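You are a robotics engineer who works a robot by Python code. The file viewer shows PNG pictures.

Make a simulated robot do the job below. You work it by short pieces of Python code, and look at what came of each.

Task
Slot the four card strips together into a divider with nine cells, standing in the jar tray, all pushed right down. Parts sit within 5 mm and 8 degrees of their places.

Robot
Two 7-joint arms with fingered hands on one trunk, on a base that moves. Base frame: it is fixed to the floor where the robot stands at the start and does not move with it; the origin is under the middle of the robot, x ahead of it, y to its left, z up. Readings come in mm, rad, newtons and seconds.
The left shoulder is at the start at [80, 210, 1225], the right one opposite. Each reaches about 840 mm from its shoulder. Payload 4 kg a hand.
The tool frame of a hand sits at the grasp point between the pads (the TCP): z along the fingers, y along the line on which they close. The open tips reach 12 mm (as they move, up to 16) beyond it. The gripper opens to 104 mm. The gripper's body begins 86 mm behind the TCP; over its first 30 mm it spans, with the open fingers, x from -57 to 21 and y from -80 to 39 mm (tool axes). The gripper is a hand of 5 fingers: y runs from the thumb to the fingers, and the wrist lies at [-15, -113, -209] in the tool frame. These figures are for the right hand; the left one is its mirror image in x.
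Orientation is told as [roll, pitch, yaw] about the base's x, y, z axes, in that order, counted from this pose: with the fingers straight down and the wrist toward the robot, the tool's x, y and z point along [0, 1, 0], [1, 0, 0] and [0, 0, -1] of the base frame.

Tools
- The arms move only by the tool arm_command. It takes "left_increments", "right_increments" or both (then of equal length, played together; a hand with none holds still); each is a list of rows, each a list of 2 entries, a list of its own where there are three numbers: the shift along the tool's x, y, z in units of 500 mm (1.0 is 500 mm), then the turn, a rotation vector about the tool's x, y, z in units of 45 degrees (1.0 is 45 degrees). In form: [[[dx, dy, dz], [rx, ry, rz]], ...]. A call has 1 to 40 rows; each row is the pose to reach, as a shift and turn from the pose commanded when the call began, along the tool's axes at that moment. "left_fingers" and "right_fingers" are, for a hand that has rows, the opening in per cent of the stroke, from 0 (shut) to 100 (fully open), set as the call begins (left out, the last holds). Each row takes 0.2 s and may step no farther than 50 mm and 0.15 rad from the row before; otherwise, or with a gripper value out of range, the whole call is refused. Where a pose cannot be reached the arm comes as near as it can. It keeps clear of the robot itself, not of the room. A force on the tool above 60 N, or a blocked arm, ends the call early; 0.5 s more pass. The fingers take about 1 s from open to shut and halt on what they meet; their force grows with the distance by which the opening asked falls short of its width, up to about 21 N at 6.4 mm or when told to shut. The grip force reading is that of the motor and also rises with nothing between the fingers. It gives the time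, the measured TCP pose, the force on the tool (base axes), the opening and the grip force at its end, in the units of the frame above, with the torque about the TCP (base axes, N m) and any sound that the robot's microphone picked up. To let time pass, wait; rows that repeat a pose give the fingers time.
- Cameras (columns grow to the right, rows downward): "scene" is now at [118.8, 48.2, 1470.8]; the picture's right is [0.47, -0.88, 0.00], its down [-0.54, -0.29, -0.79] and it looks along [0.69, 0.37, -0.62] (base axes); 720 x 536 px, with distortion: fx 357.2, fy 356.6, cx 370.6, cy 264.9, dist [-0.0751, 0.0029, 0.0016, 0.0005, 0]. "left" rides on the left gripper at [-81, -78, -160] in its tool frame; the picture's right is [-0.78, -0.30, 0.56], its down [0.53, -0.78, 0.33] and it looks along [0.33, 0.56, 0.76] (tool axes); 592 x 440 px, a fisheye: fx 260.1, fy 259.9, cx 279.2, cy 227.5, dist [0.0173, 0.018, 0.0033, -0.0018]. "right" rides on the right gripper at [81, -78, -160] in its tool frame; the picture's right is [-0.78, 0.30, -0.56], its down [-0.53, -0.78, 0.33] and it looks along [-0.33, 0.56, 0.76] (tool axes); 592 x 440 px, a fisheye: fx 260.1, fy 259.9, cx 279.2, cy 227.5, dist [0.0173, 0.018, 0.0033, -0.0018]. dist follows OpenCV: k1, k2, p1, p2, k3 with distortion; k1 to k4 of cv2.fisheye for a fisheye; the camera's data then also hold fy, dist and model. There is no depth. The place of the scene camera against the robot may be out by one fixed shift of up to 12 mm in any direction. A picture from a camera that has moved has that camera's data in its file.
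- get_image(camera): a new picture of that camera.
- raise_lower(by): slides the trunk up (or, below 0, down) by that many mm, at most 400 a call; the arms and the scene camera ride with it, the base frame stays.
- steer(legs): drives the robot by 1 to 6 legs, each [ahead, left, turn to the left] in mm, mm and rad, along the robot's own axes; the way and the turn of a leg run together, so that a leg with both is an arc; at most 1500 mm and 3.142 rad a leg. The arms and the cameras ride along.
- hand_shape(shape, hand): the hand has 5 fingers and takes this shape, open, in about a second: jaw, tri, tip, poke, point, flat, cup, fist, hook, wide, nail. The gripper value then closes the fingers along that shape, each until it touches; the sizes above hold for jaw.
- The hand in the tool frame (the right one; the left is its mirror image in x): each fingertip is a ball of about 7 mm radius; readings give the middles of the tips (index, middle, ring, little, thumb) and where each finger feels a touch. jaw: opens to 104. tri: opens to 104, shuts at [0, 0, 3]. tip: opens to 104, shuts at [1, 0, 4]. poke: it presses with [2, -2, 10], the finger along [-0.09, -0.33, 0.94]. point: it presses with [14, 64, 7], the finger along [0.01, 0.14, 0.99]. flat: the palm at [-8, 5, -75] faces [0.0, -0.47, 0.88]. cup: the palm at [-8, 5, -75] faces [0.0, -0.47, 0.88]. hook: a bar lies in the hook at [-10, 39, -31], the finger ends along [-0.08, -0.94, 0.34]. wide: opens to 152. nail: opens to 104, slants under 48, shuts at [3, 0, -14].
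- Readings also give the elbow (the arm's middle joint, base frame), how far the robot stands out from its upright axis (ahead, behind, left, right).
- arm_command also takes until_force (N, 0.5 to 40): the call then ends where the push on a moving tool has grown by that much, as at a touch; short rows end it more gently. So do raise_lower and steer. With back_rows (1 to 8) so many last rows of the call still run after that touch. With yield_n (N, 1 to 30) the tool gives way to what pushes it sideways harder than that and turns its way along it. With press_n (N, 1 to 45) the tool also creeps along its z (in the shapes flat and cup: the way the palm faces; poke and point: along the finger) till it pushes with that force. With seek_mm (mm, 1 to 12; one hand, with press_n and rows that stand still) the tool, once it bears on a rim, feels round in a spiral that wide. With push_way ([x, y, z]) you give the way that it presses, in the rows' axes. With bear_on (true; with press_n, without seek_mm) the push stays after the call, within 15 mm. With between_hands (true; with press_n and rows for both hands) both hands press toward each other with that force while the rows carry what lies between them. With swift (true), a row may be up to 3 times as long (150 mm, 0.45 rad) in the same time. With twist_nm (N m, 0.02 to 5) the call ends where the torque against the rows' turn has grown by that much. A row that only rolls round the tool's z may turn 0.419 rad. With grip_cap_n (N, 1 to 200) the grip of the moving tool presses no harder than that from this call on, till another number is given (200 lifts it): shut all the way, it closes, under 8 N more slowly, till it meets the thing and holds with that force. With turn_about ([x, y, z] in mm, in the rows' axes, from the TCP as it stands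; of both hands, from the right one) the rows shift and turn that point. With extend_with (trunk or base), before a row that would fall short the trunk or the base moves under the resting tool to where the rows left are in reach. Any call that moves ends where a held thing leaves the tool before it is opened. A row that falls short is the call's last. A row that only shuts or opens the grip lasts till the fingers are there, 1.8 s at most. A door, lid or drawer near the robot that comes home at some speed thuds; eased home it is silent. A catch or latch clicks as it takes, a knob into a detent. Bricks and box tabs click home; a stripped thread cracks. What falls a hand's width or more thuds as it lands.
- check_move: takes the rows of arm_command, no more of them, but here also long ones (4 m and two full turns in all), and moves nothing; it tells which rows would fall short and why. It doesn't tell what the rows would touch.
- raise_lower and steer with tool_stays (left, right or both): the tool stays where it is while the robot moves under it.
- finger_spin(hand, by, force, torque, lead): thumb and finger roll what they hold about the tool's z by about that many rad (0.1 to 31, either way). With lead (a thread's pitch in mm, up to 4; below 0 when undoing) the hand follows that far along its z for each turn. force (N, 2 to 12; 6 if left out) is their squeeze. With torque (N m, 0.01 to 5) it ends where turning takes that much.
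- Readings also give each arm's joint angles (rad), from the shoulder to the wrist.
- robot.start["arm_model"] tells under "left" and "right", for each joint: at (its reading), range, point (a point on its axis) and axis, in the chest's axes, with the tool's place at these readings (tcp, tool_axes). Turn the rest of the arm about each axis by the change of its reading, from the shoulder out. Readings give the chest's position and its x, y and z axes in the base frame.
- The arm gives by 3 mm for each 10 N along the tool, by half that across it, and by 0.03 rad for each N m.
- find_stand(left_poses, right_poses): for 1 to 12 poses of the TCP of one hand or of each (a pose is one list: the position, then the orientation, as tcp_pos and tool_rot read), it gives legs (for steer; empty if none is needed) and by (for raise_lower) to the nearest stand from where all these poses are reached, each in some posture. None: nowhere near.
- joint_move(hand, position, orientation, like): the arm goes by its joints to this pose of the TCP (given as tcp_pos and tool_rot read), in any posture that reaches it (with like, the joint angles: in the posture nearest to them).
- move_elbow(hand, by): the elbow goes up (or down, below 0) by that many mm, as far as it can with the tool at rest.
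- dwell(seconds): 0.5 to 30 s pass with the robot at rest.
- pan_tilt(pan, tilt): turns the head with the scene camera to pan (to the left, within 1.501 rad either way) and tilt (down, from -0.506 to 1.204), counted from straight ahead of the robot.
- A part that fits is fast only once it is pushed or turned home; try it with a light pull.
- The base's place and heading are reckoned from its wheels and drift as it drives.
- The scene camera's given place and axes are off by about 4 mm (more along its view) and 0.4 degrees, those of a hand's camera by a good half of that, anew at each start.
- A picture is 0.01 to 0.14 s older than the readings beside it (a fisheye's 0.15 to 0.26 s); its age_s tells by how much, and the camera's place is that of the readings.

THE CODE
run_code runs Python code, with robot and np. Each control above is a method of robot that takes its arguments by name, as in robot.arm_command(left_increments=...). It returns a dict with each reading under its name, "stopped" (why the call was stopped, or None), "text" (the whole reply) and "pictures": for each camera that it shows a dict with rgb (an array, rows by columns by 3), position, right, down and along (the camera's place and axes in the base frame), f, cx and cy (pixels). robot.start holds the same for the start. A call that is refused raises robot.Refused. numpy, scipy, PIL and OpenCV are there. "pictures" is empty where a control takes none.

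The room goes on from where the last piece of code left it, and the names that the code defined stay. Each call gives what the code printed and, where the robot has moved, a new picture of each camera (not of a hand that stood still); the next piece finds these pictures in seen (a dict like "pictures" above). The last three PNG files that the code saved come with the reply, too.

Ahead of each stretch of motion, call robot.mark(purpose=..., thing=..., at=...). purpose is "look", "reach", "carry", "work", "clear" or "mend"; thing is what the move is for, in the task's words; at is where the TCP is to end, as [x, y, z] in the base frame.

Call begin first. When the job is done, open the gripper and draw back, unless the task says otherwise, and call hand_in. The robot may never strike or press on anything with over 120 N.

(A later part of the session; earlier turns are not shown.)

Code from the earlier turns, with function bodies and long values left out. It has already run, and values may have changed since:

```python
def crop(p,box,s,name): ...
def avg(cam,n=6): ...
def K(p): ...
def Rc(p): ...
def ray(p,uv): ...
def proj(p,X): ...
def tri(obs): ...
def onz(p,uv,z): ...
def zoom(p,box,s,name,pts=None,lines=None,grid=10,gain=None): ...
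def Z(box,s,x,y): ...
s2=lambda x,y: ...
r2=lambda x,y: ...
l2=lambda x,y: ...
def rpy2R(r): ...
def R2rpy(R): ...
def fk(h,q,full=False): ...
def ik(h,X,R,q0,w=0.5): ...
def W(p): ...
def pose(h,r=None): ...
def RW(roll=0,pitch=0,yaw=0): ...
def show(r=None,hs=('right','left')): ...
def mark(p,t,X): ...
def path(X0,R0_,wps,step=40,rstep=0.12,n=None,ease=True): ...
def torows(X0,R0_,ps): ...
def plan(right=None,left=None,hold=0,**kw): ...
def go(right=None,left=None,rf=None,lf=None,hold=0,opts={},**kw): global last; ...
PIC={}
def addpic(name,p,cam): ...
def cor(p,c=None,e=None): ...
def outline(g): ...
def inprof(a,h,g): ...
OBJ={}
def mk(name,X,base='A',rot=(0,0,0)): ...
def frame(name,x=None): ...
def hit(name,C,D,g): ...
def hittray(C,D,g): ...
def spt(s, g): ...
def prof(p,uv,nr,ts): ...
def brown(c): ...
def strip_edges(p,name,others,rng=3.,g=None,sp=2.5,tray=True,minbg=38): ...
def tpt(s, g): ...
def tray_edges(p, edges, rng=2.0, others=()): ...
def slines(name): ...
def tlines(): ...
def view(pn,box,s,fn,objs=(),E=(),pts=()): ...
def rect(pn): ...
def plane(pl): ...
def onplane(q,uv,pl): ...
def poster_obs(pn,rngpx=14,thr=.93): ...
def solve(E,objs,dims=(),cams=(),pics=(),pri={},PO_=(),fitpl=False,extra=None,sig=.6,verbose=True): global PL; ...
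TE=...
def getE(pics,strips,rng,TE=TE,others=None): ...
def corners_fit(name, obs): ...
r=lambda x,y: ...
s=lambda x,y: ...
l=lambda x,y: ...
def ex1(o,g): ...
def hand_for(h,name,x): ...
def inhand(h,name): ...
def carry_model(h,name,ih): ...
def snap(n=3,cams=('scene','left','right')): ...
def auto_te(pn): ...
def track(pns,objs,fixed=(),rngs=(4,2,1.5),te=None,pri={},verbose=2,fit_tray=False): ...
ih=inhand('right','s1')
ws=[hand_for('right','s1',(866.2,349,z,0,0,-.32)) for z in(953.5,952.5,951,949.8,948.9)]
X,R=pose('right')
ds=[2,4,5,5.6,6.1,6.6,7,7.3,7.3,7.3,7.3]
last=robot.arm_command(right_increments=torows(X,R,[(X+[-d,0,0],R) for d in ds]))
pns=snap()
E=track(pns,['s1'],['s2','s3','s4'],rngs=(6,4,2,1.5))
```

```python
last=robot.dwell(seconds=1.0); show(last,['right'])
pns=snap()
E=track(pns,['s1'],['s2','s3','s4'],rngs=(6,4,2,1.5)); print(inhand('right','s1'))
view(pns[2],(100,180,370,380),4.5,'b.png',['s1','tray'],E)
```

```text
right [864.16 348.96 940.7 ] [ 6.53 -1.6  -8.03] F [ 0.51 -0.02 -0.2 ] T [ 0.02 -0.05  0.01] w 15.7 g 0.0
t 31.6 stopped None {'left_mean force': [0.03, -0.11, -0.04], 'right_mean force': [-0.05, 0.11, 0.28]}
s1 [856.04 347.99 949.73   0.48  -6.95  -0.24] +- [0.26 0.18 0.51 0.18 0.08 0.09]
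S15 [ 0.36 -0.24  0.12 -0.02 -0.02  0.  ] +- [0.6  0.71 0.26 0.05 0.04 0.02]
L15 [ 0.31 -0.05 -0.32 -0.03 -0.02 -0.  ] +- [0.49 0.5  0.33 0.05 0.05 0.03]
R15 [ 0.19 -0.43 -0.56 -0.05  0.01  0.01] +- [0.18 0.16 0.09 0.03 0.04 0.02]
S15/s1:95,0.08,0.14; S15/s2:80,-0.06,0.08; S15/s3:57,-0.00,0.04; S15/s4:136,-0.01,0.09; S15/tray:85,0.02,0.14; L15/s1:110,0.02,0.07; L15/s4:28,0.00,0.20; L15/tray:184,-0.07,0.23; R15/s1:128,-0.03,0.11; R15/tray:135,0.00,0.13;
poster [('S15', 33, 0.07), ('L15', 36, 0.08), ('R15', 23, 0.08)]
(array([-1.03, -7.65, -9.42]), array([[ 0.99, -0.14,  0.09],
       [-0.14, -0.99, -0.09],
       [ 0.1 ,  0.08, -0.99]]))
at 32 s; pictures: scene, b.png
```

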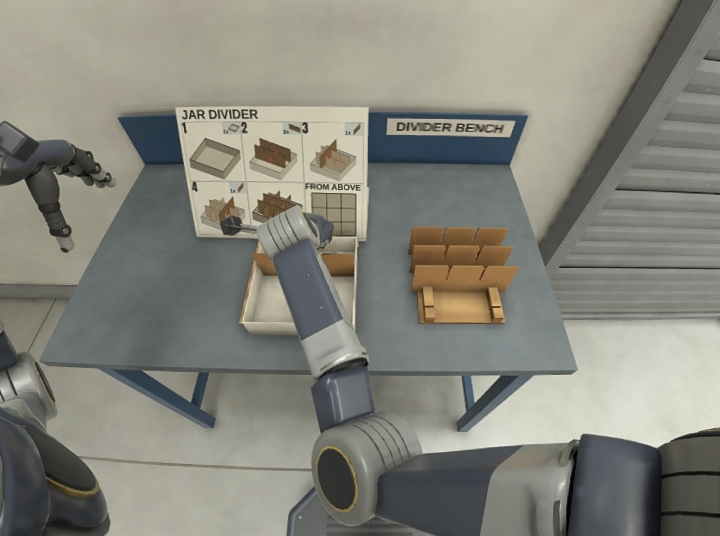

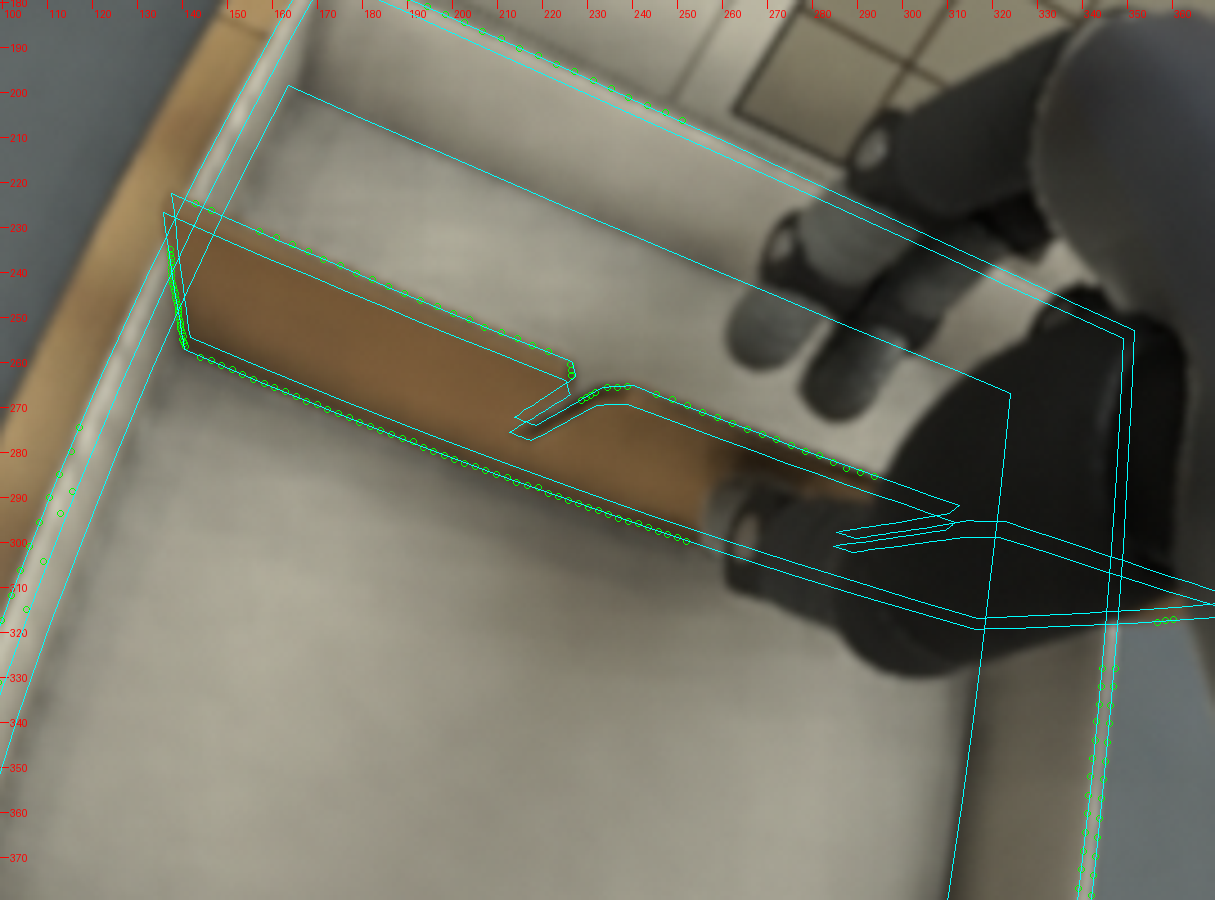

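```python
X,R=pose('right')
mark('mend','first card strip',X+[4.5,0,0])
ds=[0,1.5,3,4,4.5,4.5,4.5,4.5,4.5]
last=robot.arm_command(right_increments=torows(X,R,[(X+[d,0,0],R) for d in ds]),right_fingers=6.5); show(last,['right']); print(last['right_fingertips'])
OBJ['s1']['x']=np.array([867.5,348.1,950.5,0,0,-.3])
pns=snap()
E=track(pns,['s1'],['s2','s3','s4'],rngs=(6,4,2,1.5)); print(inhand('right','s1'))
view(pns[2],(100,180,370,380),4.5,'b.png',['s1','tray'],E)
```

```text
right [869.33 348.66 939.8 ] [ 6.53 -1.6  -8.03] F [ 0.34 -0.29  0.4 ] T [ 0.01  0.03 -0.02] w 7.8 g 0.0
t 34.1 stopped None {'left_mean force': [0.08, 0.06, -0.11], 'right_mean force': [-0.21, 0.15, -0.02]}
[[7.4, 10.9, 3.6], [-8.8, 10.9, 3.4], [-25.5, -7.0, -56.0], [-37.0, -8.0, -61.1], [0.2, -11.2, 2.8]]
s1 [866.73 348.14 950.98   0.2   -0.43  -0.26] +- [0.31 0.17 0.52 0.19 0.09 0.12]
S16 [ 0.17 -0.22  0.11 -0.02 -0.01  0.01] +- [0.61 0.71 0.26 0.05 0.04 0.02]
L16 [ 0.32 -0.05 -0.17 -0.03 -0.02 -0.  ] +- [0.49 0.5  0.33 0.05 0.05 0.04]
R16 [ 0.24  0.61 -0.72 -0.08  0.01  0.05] +- [0.18 0.16 0.1  0.03 0.04 0.02]
S16/s1:94,-0.01,0.07; S16/s2:80,-0.07,0.08; S16/s3:57,-0.01,0.05; S16/s4:136,-0.03,0.08; S16/tray:87,0.03,0.13; L16/s1:123,0.02,0.05; L16/s4:25,0.03,0.16; L16/tray:186,-0.06,0.21; R16/s1:145,0.02,0.16; R16/tray:127,-0.02,0.19;
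poster [('S16', 32, 0.07), ('L16', 35, 0.08), ('R16', 22, 0.09)]
(array([  0.4 ,  -2.19, -11.27]), array([[ 0.99, -0.13,  0.11],
       [-0.14, -0.99,  0.02],
       [ 0.11, -0.04, -0.99]]))
at 34 s; pictures: scene, right, b.png
```

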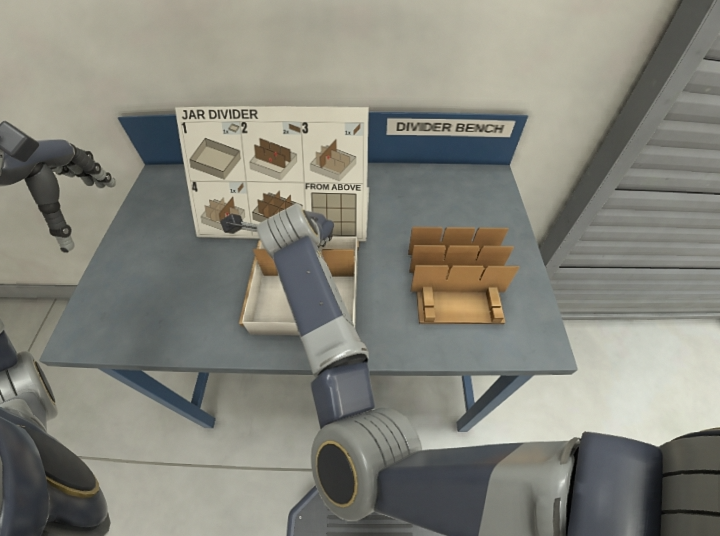

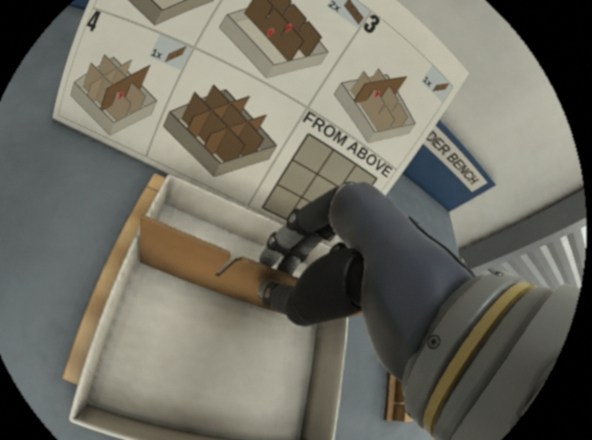

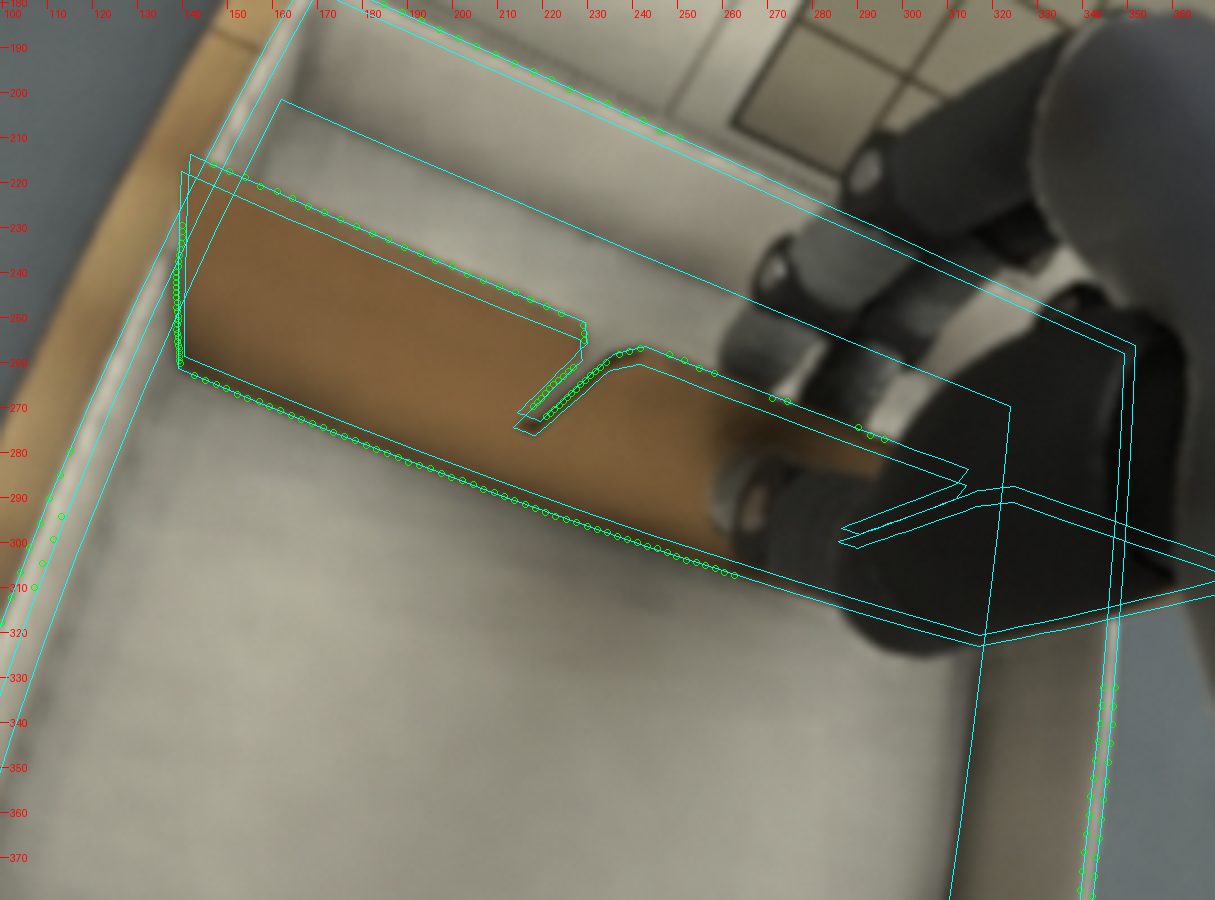

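```python
mark('clear','first card strip',pose('right')[0]+[0,0,40])
last=robot.arm_command(right_increments=[[[0,0,0],[0,0,0]]]*6,right_fingers=22); show(last,['right']); print(last['right_fingertips'])
pns=snap()
E=track(pns,['s1'],['s2','s3','s4'],rngs=(6,4,2,1.5)); print(inhand('right','s1'))
view(pns[2],(100,180,370,380),4.5,'b.png',['s1','tray'],E)
```

```text
right [869.33 348.66 939.8 ] [ 6.53 -1.6  -8.03] F [ 0.49 -0.12 -0.7 ] T [ 0.01 -0.    0.05] w 22.7 g 0.0
t 35.7 stopped None {'left_mean force': [-0.08, -0.16, -0.17], 'right_mean force': [-0.01, -0.04, -0.09]}
[[8.2, 18.3, 4.2], [-9.6, 18.9, 2.9], [-25.5, -7.0, -56.0], [-37.0, -8.0, -61.1], [-0.5, -19.3, 2.9]]
s1 [866.66 348.16 950.93   0.22  -0.48  -0.31] +- [0.31 0.17 0.53 0.19 0.09 0.12]
S17 [ 0.24 -0.11  0.08 -0.01 -0.01  0.01] +- [0.61 0.71 0.26 0.05 0.04 0.02]
L17 [ 0.38 -0.02 -0.21 -0.02 -0.03 -0.01] +- [0.49 0.5  0.33 0.05 0.05 0.03]
R17 [ 0.21  0.58 -0.78 -0.09  0.02  0.06] +- [0.18 0.16 0.1  0.03 0.04 0.02]
S17/s1:94,-0.02,0.09; S17/s2:80,-0.06,0.09; S17/s3:57,-0.02,0.06; S17/s4:136,-0.02,0.08; S17/tray:87,0.01,0.13; L17/s1:122,0.00,0.05; L17/s4:25,0.00,0.22; L17/tray:185,-0.04,0.21; R17/s1:145,0.03,0.17; R17/tray:127,-0.00,0.19;
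poster [('S17', 32, 0.07), ('L17', 36, 0.07), ('R17', 22, 0.12)]
(array([  0.41,  -2.26, -11.22]), array([[ 0.99, -0.13,  0.11],
       [-0.13, -0.99,  0.02],
       [ 0.11, -0.03, -0.99]]))
at 36 s; pictures: scene, right, b.png
```

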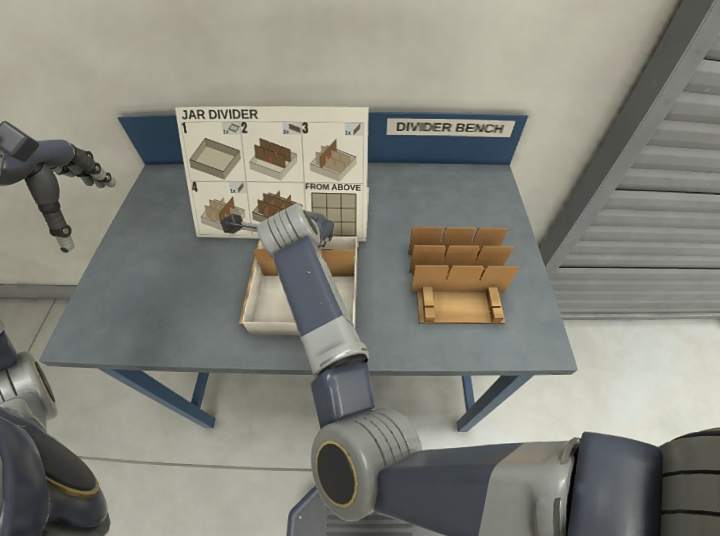

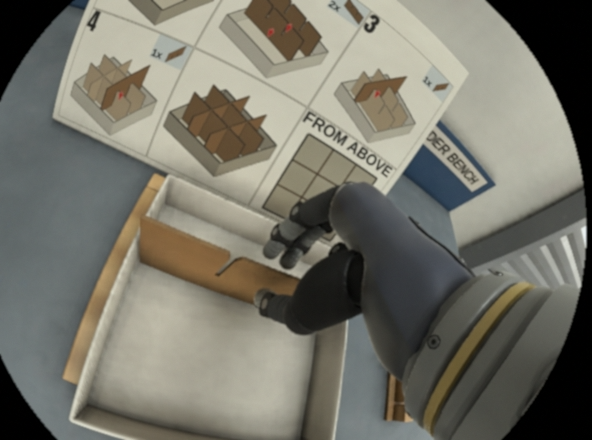

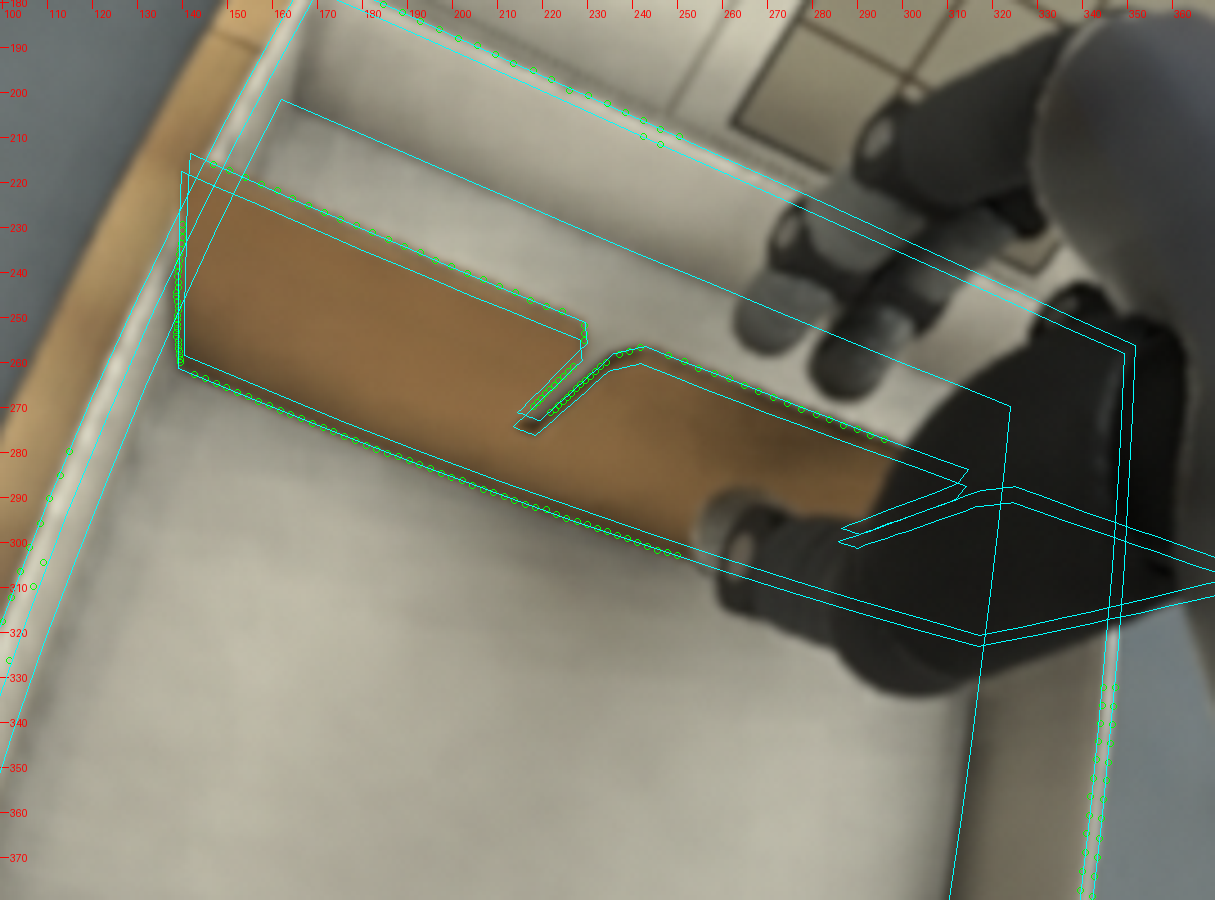

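```python
X,R=pose('right')
mark('clear','first card strip',X+[0,0,45])
go(right=[(X+[0,0,25],R),(X+[-3,-25,55],R),((835,190,1005),RW(2,0,-3)),((826.5,40,995),RW(0,0,-2)),((826.5,20.5,968),RW(0,0,-2))],step=45)
mark('reach','second card strip',(826.5,20.5,935))
pns=snap(cams=('scene','right','left'))
E=track(pns,['s1'],['s2','s3','s4'],te={'R':[]})
view(pns[1],(100,80,380,380),4,'b.png',['s2','s3','s4'],E)
```

```text
right [827.43  18.86 966.9 ] [ 0.52 -0.06 -2.13] F [0.19 0.37 0.5 ] T [-0.02  0.    0.  ] w 22.9 g 0.2
t 38.5 stopped None {}
s1 [866.78 348.1  950.47   0.    -0.64  -0.3 ] +- [0.27 0.17 0.44 0.26 0.09 0.14]
S18 [-0.11 -0.32 -0.44 -0.03  0.02  0.02] +- [0.67 0.72 0.38 0.05 0.05 0.02]
R18 [ 1.17 -1.6   0.1   0.09  0.02  0.08] +- [0.3  0.29 0.3  0.06 0.07 0.03]
L18 [ 0.42  0.6  -0.04  0.02 -0.04 -0.03] +- [0.49 0.5  0.34 0.05 0.05 0.04]
S18/s1:188,0.03,0.09; S18/s2:31,-0.06,0.07; S18/s3:25,-0.03,0.06; S18/s4:73,-0.02,0.07; S18/tray:84,0.02,0.15; R18/s1:64,0.06,0.07; R18/s2:41,-0.09,0.18; R18/s3:41,0.00,0.06; R18/s4:99,0.04,0.13; L18/s1:185,-0.06,0.07; L18/s2:5,-0.62,0.62; L18/s3:4,-0.71,0.71; L18/s4:44,-0.14,0.51; L18/tray:193,-0.02,0.15;
poster [('S18', 35, 0.07), ('R18', 4, 0.14), ('L18', 35, 0.08)]
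at 39 s; pictures: scene, right, b.png
```

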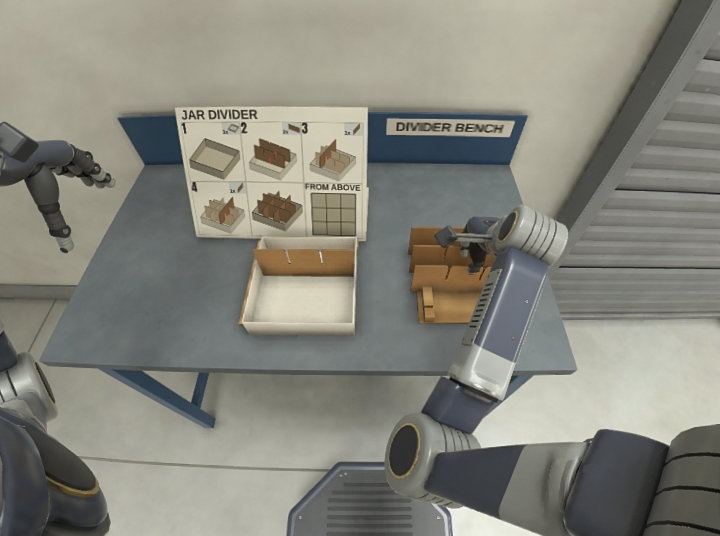

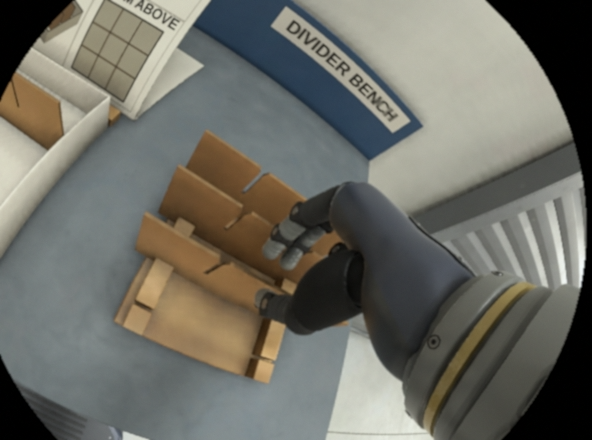

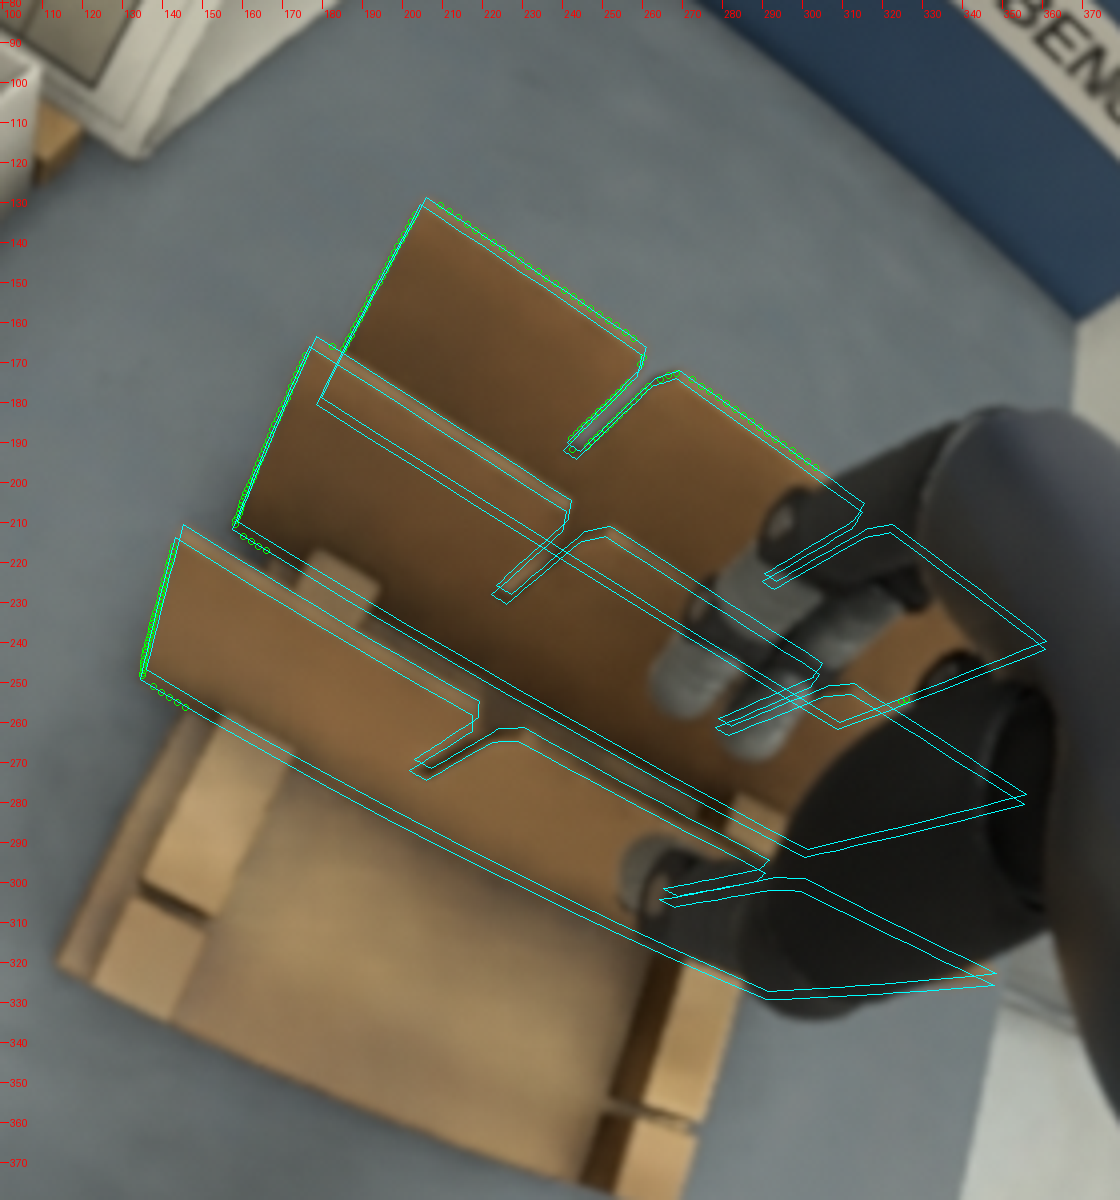

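```python
def truepose(h,pn):
    p=PIC[pn]; a=cor(p,e=np.zeros(6)); b=cor(p); D=Rc(b).T@Rc(a); X,R=pose(h)
    return b['position']+D@(X-a['position']),D@R
def rel(h,pn,X,R):
    # a true target, told as a pose against the present reading
    Xt,Rt=truepose(h,pn); Xr,Rr=pose(h); return Xr+(np.array(X,float)-Xt),R@Rt.T@Rr
Xt,Rt=truepose('right',pns[1]); print(Xt,np.degrees(R2rpy(Rt)))
go(right=[rel('right',pns[1],(826.7,20.5,935),RW(0,0,-2))],step=20)
last=robot.arm_command(right_increments=[[[0,0,0],[0,0,0]]],right_fingers=0,grip_cap_n=12); show(last,['right']); print(last['right_fingertips'])
X,R=pose('right')
mark('carry','second card strip',(799,349,935))
go(right=[(X+[0,0,32],R)],step=8); print(last['right_fingertips'])
OBJ['s2']['x'][2]+=32
pns=snap()
E=track(pns,['s2'],['s1','s3','s4'],te={'R':[]},rngs=(6,4,2,1.5)); print(inhand('right','s2'))
view(pns[2],(100,80,380,380),4,'b.png',['s2','s3','s4'],E)
```

```text
[829.35  18.83 968.07] [ 0.57 -0.16 -2.14]
right [825.47  20.55 932.9 ] [-0.23  0.17 -1.55] F [-0.11  1.26  0.1 ] T [ 0.04  0.02 -0.03] w 22.9 g 0.1
t 39.6 stopped None {}
right [825.74  20.39 933.2 ] [-0.23  0.17 -1.67] F [-0.53  1.25 -0.3 ] T [ 0.02  0.01 -0.01] w 0.0 g 12.2
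t 41.1 stopped None {'left_mean force': [0.1, 0.13, 0.07], 'right_mean force': [0.22, -0.07, 0.33], 'right_touch': [[8.7, 0.4, 5.3], [-9.4, 0.9, 2.8], None, None, [0.1, -3.3, 2.7]]}
[[9.0, 5.0, 5.2], [-9.4, 6.0, 3.0], [-25.3, -6.8, -56.7], [-36.1, -6.5, -64.4], [0.7, -7.9, 2.9]]
right [823.94  22.35 964.8 ] [-0.23  0.17 -1.55] F [ 1.02 -0.04 -0.7 ] T [ 0.01 -0.02  0.01] w 0.0 g 12.2
t 42.8 stopped None {'right_touch': [[8.7, 0.0, 5.0], [-9.3, 1.4, 3.3], None, None, [-0.2, -2.0, 3.0]]}
[[7.9, 5.0, 4.9], [-9.4, 6.0, 3.0], [-24.7, -4.4, -66.2], [-37.1, -6.0, -71.1], [0.0, -7.6, 3.2]]
s2 [824.35  21.66 985.21  -1.18   1.86   1.14] +- [0.45 0.25 1.14 0.19 0.3  0.14]
S19 [ 0.01 -0.08 -0.2  -0.    0.01  0.01] +- [0.66 0.7  0.39 0.05 0.05 0.02]
L19 [ 0.26  0.63 -0.09  0.02 -0.04 -0.03] +- [0.44 0.46 0.32 0.05 0.05 0.03]
R19 [ 0.31  0.8  -0.24  0.02 -0.06  0.13] +- [0.3  0.29 0.35 0.07 0.07 0.04]
S19/s2:20,-0.03,0.04; S19/s1:187,-0.01,0.09; S19/s3:26,-0.04,0.06; S19/s4:77,-0.01,0.06; S19/tray:82,0.01,0.18; L19/s1:187,-0.06,0.07; L19/s3:4,-0.64,0.64; L19/s4:44,-0.12,0.45; L19/tray:192,-0.02,0.13; R19/s2:78,-0.00,0.07; R19/s1:65,0.09,0.10; R19/s3:24,0.06,0.08; R19/s4:100,-0.02,0.14;
poster [('S19', 35, 0.07), ('L19', 36, 0.08), ('R19', 3, 0.13)]
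(array([ -0.76,   0.36, -20.41]), array([[ 1.  , -0.05,  0.02],
       [-0.05, -1.  ,  0.03],
       [ 0.02, -0.03, -1.  ]]))
at 43 s; pictures: scene, right, b.png
```

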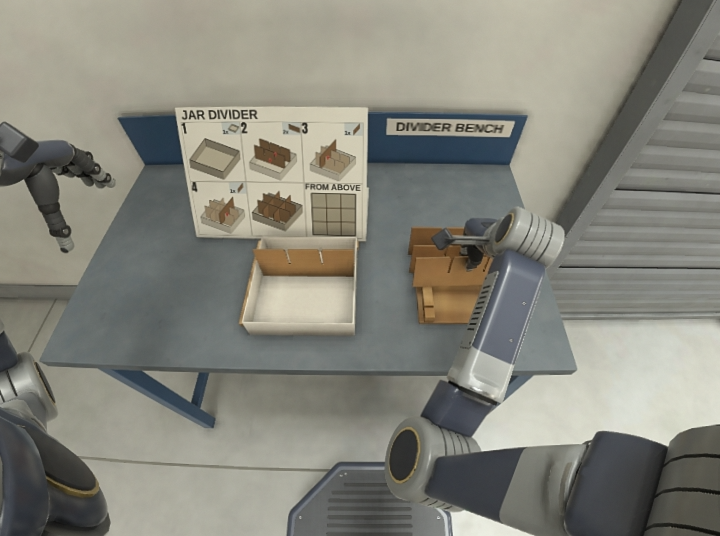

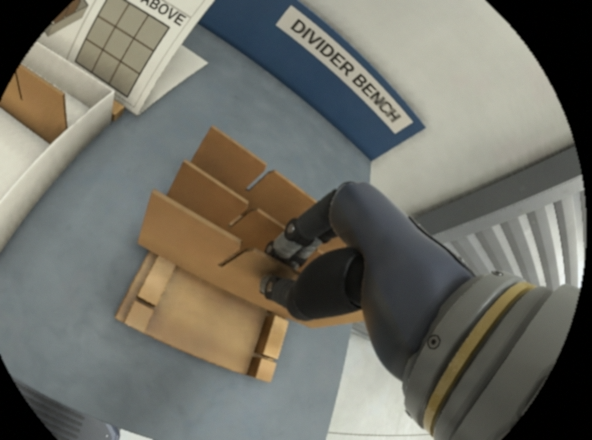

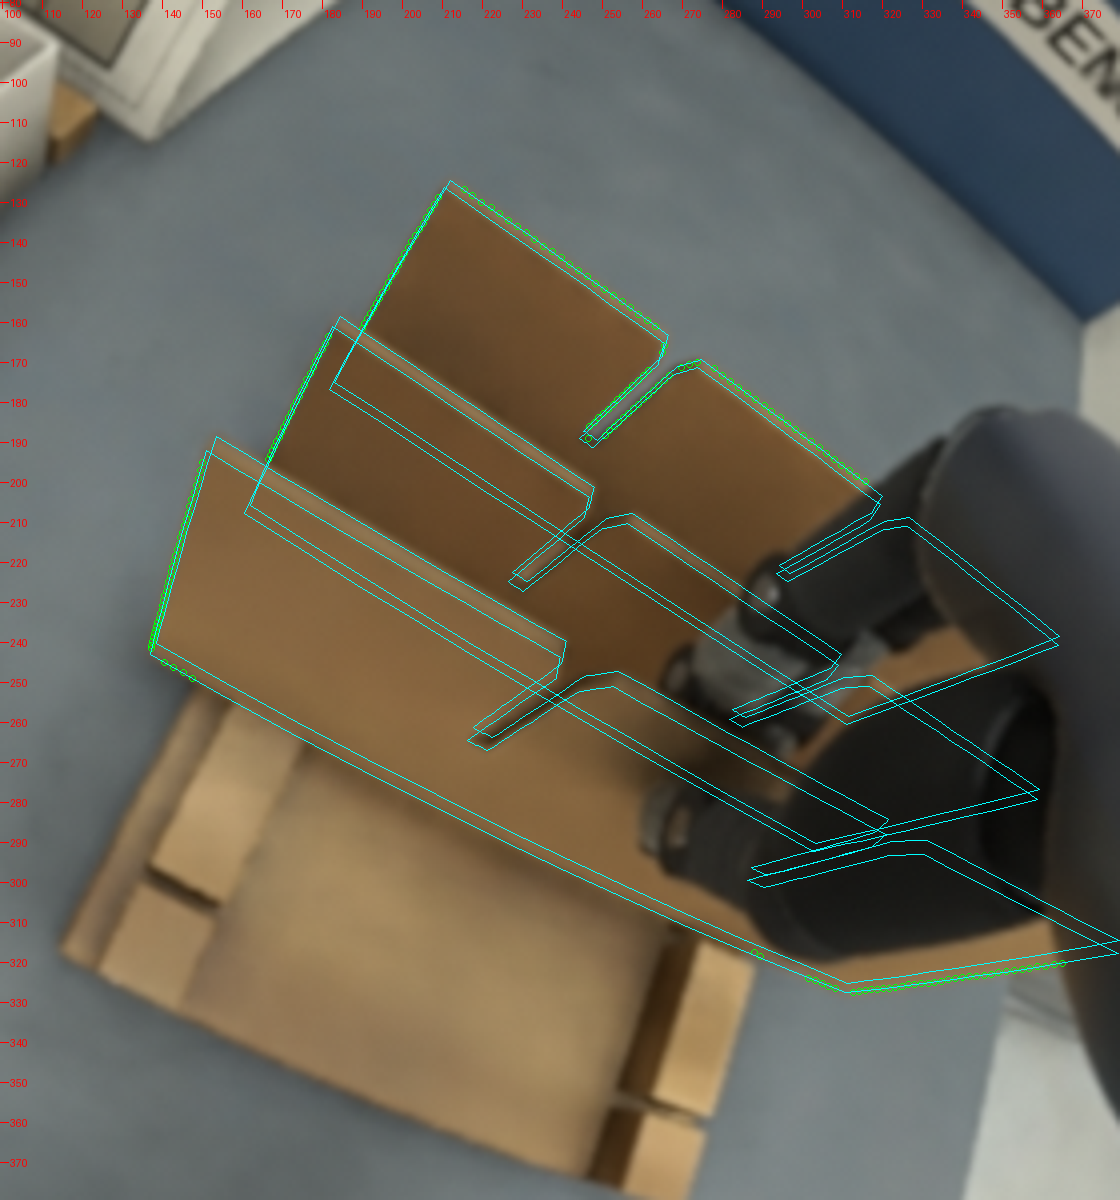

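```python
ih=inhand('right','s2')
ws=[hand_for('right','s2',x) for x in[(812,60,1014,0,0,0),(797,240,1018,0,0,-.3),(796.8,348.5,1008,0,0,-.3)]]
go(right=ws,step=40); print(last['right_fingertips'])
carry_model('right','s2',ih); pns=snap()
TE['R5']=[(2,0,1),(2,1,-1),(3,0,1,(-.9,.9)),(3,1,-1,(-.9,.9)),(1,0,1,(-.9,.92)),(1,1,-1,(-.9,.92)),(0,0,1,(0.2,.92)),(0,1,-1,(.2,.92))]
E=track(pns,['s2'],['s1','s3','s4'],rngs=(6,4,2,1.5)); print(inhand('right','s2'))
view(pns[2],(50,100,380,400),3.5,'a.png',['s1','s2','tray'],E)
view(pns[1],(370,100,592,290),5,'c.png',['s1','s2','tray'],E)
```

```text
right [797.92 348.69 988.4 ] [ 1.09 -1.72 -3.33] F [ 0.1  -0.44 -0.6 ] T [-0.   -0.01  0.02] w 0.0 g 12.3
t 45.6 stopped None {'right_touch': [[8.5, 0.5, 3.9], [-9.3, 1.6, 3.0], None, None, [0.0, -2.0, 2.6]]}
[[7.9, 5.0, 4.9], [-9.4, 6.0, 3.0], [-24.7, -4.4, -66.2], [-37.1, -6.0, -71.1], [0.0, -7.6, 3.2]]
s2 [ 798.73  345.4  1008.69    0.32    0.11   -0.6 ] +- [0.21 0.24 0.46 0.18 0.12 0.07]
S20 [ 0.27 -0.51  0.13 -0.03 -0.01  0.  ] +- [0.63 0.73 0.3  0.05 0.04 0.02]
L20 [ 0.38  0.14 -0.18  0.02 -0.02 -0.03] +- [0.46 0.47 0.32 0.05 0.05 0.03]
R20 [ 2.34  0.7   1.39 -0.1   0.03  0.05] +- [0.24 0.2  0.1  0.03 0.04 0.02]
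S20/s2:51,-0.18,0.29; S20/s1:43,-0.09,0.10; S20/s3:76,-0.06,0.07; S20/s4:136,-0.03,0.08; S20/tray:47,0.00,0.15; L20/s2:121,0.05,0.10; L20/s1:124,-0.06,0.08; L20/s3:5,2.09,2.09; L20/s4:42,0.01,0.58; L20/tray:149,-0.09,0.35; R20/s2:130,0.00,0.14; R20/s1:89,0.02,0.24; R20/tray:201,0.02,0.18;
poster [('S20', 35, 0.07), ('L20', 34, 0.09), ('R20', 28, 0.06)]
(array([ -2.86,   1.61, -20.31]), array([[ 1.  , -0.05,  0.01],
       [-0.05, -1.  ,  0.03],
       [ 0.01, -0.03, -1.  ]]))
at 46 s; pictures: scene, right, a.png, c.png
```

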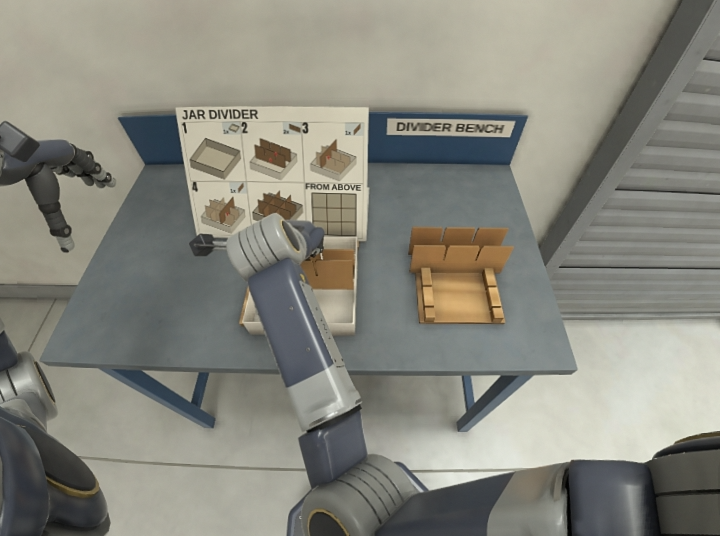

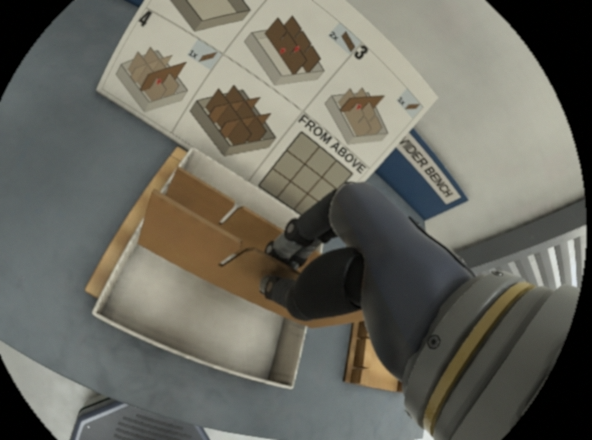

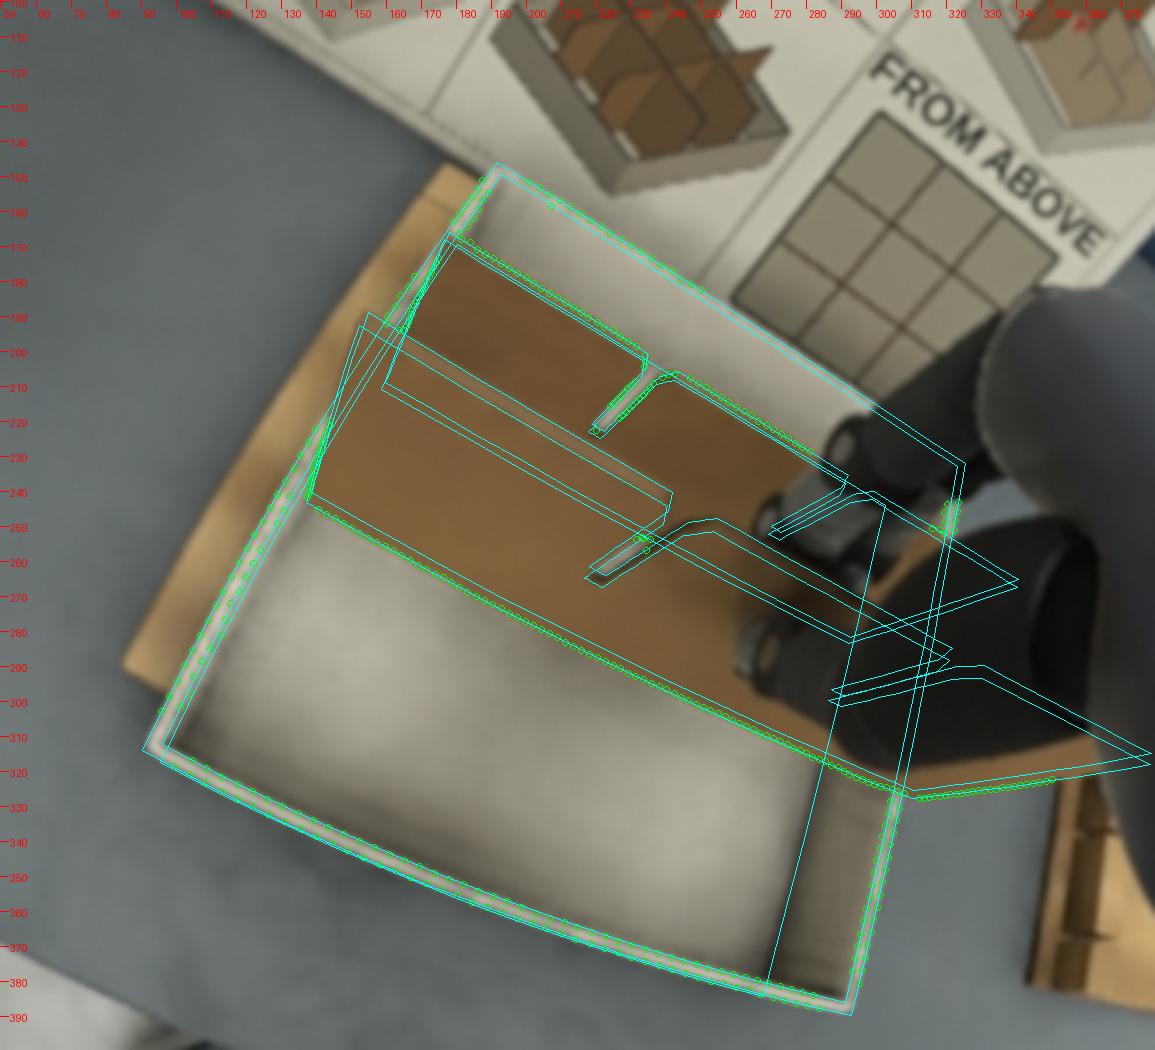

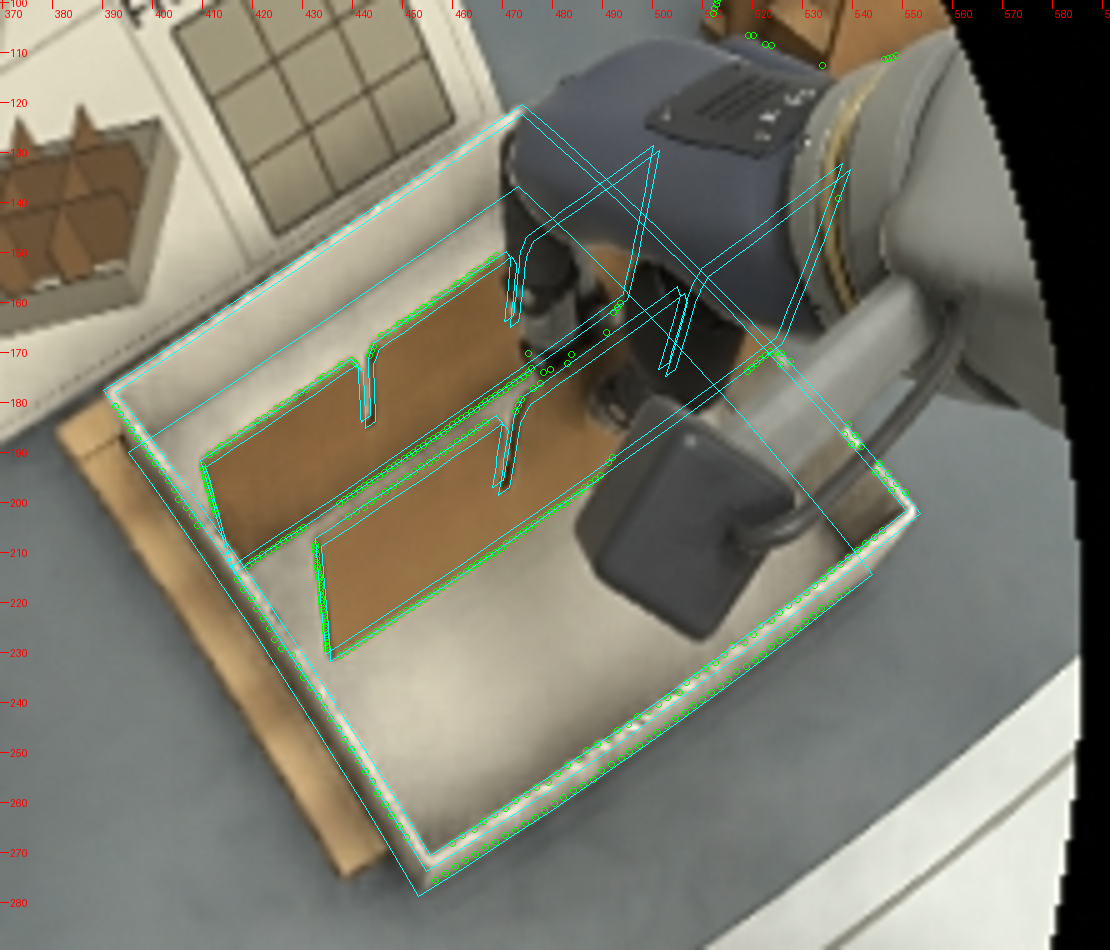

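```python
ih=inhand('right','s2')
ws=[hand_for('right','s2',x) for x in[(797.6,347.5,1006.5,0,0,-.3),(796.8,348.8,1002.5,0,0,-.3)]]
last=robot.arm_command(right_increments=torows(*pose('right'),ws)); show(last,['right'])
carry_model('right','s2',ih); pns=snap()
E=track(pns,['s2'],['s1','s3','s4'],rngs=(4,2,1.5)); print(inhand('right','s2'))
```

```text
right [797.05 350.23 981.5 ] [ 0.57 -1.72 -2.76] F [ 0.06  0.7  -0.2 ] T [0.   0.   0.01] w 0.0 g 11.5
t 46.5 stopped None {'right_touch': [[8.2, -0.1, 4.5], [-8.8, 0.9, 3.5], None, None, [0.0, -2.8, 3.0]]}
s2 [ 796.82  350.55 1002.78   -0.56    0.28   -0.07] +- [0.2  0.2  0.44 0.15 0.11 0.06]
S21 [ 0.03 -0.21  0.2  -0.01 -0.01  0.01] +- [0.61 0.73 0.3  0.05 0.04 0.02]
L21 [ 0.34  0.33 -0.2  -0.02 -0.02 -0.04] +- [0.44 0.46 0.3  0.05 0.05 0.03]
R21 [0.62 0.69 1.13 0.01 0.04 0.03] +- [0.23 0.19 0.1  0.03 0.04 0.02]
S21/s2:53,-0.00,0.06; S21/s1:44,-0.10,0.13; S21/s3:76,-0.07,0.09; S21/s4:136,-0.01,0.07; S21/tray:48,-0.11,0.18; L21/s2:122,-0.01,0.07; L21/s1:124,-0.09,0.09; L21/s3:19,-2.46,2.46; L21/s4:44,-0.15,0.53; L21/tray:142,-0.01,0.33; R21/s2:130,0.03,0.11; R21/s1:88,-0.11,0.23; R21/tray:194,-0.03,0.15;
poster [('S21', 35, 0.07), ('L21', 36, 0.07), ('R21', 27, 0.07)]
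(array([  0.52,   0.39, -21.28]), array([[ 1.  , -0.05,  0.02],
       [-0.05, -1.  ,  0.03],
       [ 0.02, -0.04, -1.  ]]))
at 46 s; pictures: scene, right
```

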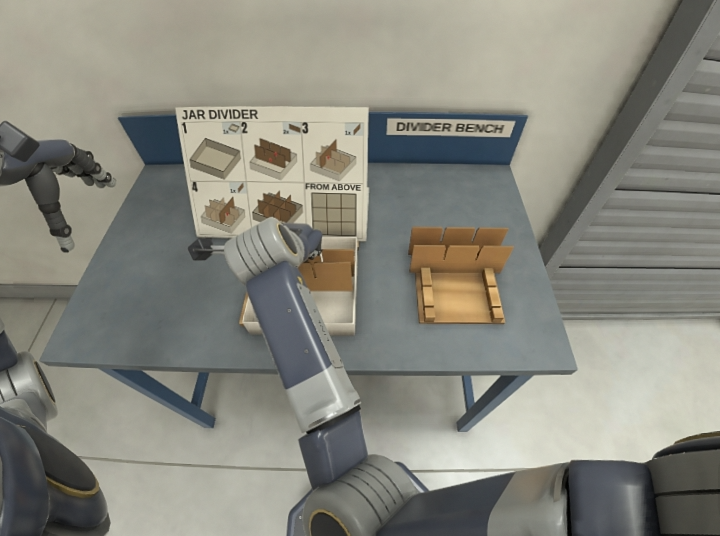

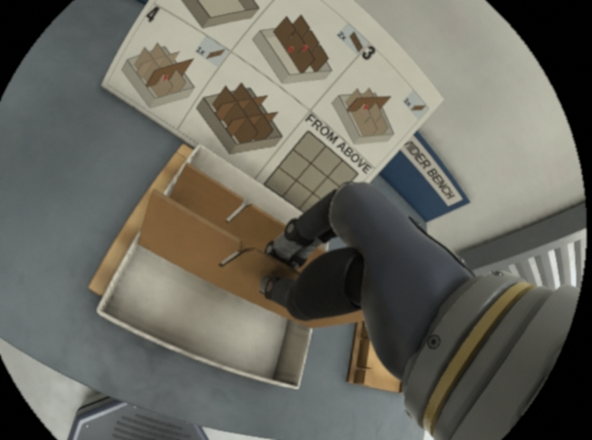

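```python
ih=inhand('right','s2')
ws=[hand_for('right','s2',x) for x in[(796.8,350.0,992,-.4,.2,-.15),(796.8,349.2,954,-.1,0,-.3)]]
go(right=ws,step=10,opts=dict(until_force=2.0))
carry_model('right','s2',ih); pns=snap()
E=track(pns,['s2'],['s1','s3','s4'],rngs=(4,2,1.5)); print(inhand('right','s2'))
view(pns[2],(50,100,380,400),3.5,'a.png',['s1','s2','tray'],E)
```

```text
right [796.64 351.56 931.9 ] [ 1.03 -2.06 -2.81] F [ 0.56 -0.24 -0.7 ] T [-0.02 -0.01 -0.02] w 0.0 g 11.8
t 48.9 stopped None {'right_touch': [[9.4, -0.2, 3.6], [-9.1, 0.8, 2.2], None, None, [0.9, -1.7, 2.7]]}
s2 [796.13 349.4  955.38   0.91   1.18   2.55] +- [0.19 0.17 0.41 0.19 0.09 0.07]
S22 [ 0.53 -0.04  0.4   0.01 -0.03  0.  ] +- [0.63 0.73 0.29 0.05 0.04 0.02]
L22 [ 0.44  0.39  0.03  0.01 -0.02 -0.03] +- [0.46 0.48 0.32 0.05 0.05 0.03]
R22 [ 1.53 -0.21 -0.62 -0.03  0.04  0.08] +- [0.19 0.15 0.09 0.03 0.04 0.02]
S22/s2:52,-0.16,0.26; S22/s1:59,-0.05,0.15; S22/s3:76,-0.06,0.08; S22/s4:136,-0.04,0.08; S22/tray:41,-0.06,0.22; L22/s2:105,-0.02,0.10; L22/s1:134,-0.06,0.07; L22/s3:4,-0.40,0.40; L22/s4:44,-0.12,0.50; L22/tray:96,-0.09,0.35; R22/s2:145,0.05,0.16; R22/s1:153,0.06,0.14; R22/tray:198,-0.08,0.22;
poster [('S22', 35, 0.07), ('L22', 36, 0.08), ('R22', 24, 0.06)]
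(array([ -1.77,   0.44, -23.51]), array([[ 1.  , -0.09,  0.  ],
       [-0.09, -0.99,  0.06],
       [-0.  , -0.06, -1.  ]]))
at 49 s; pictures: scene, right, a.png
```

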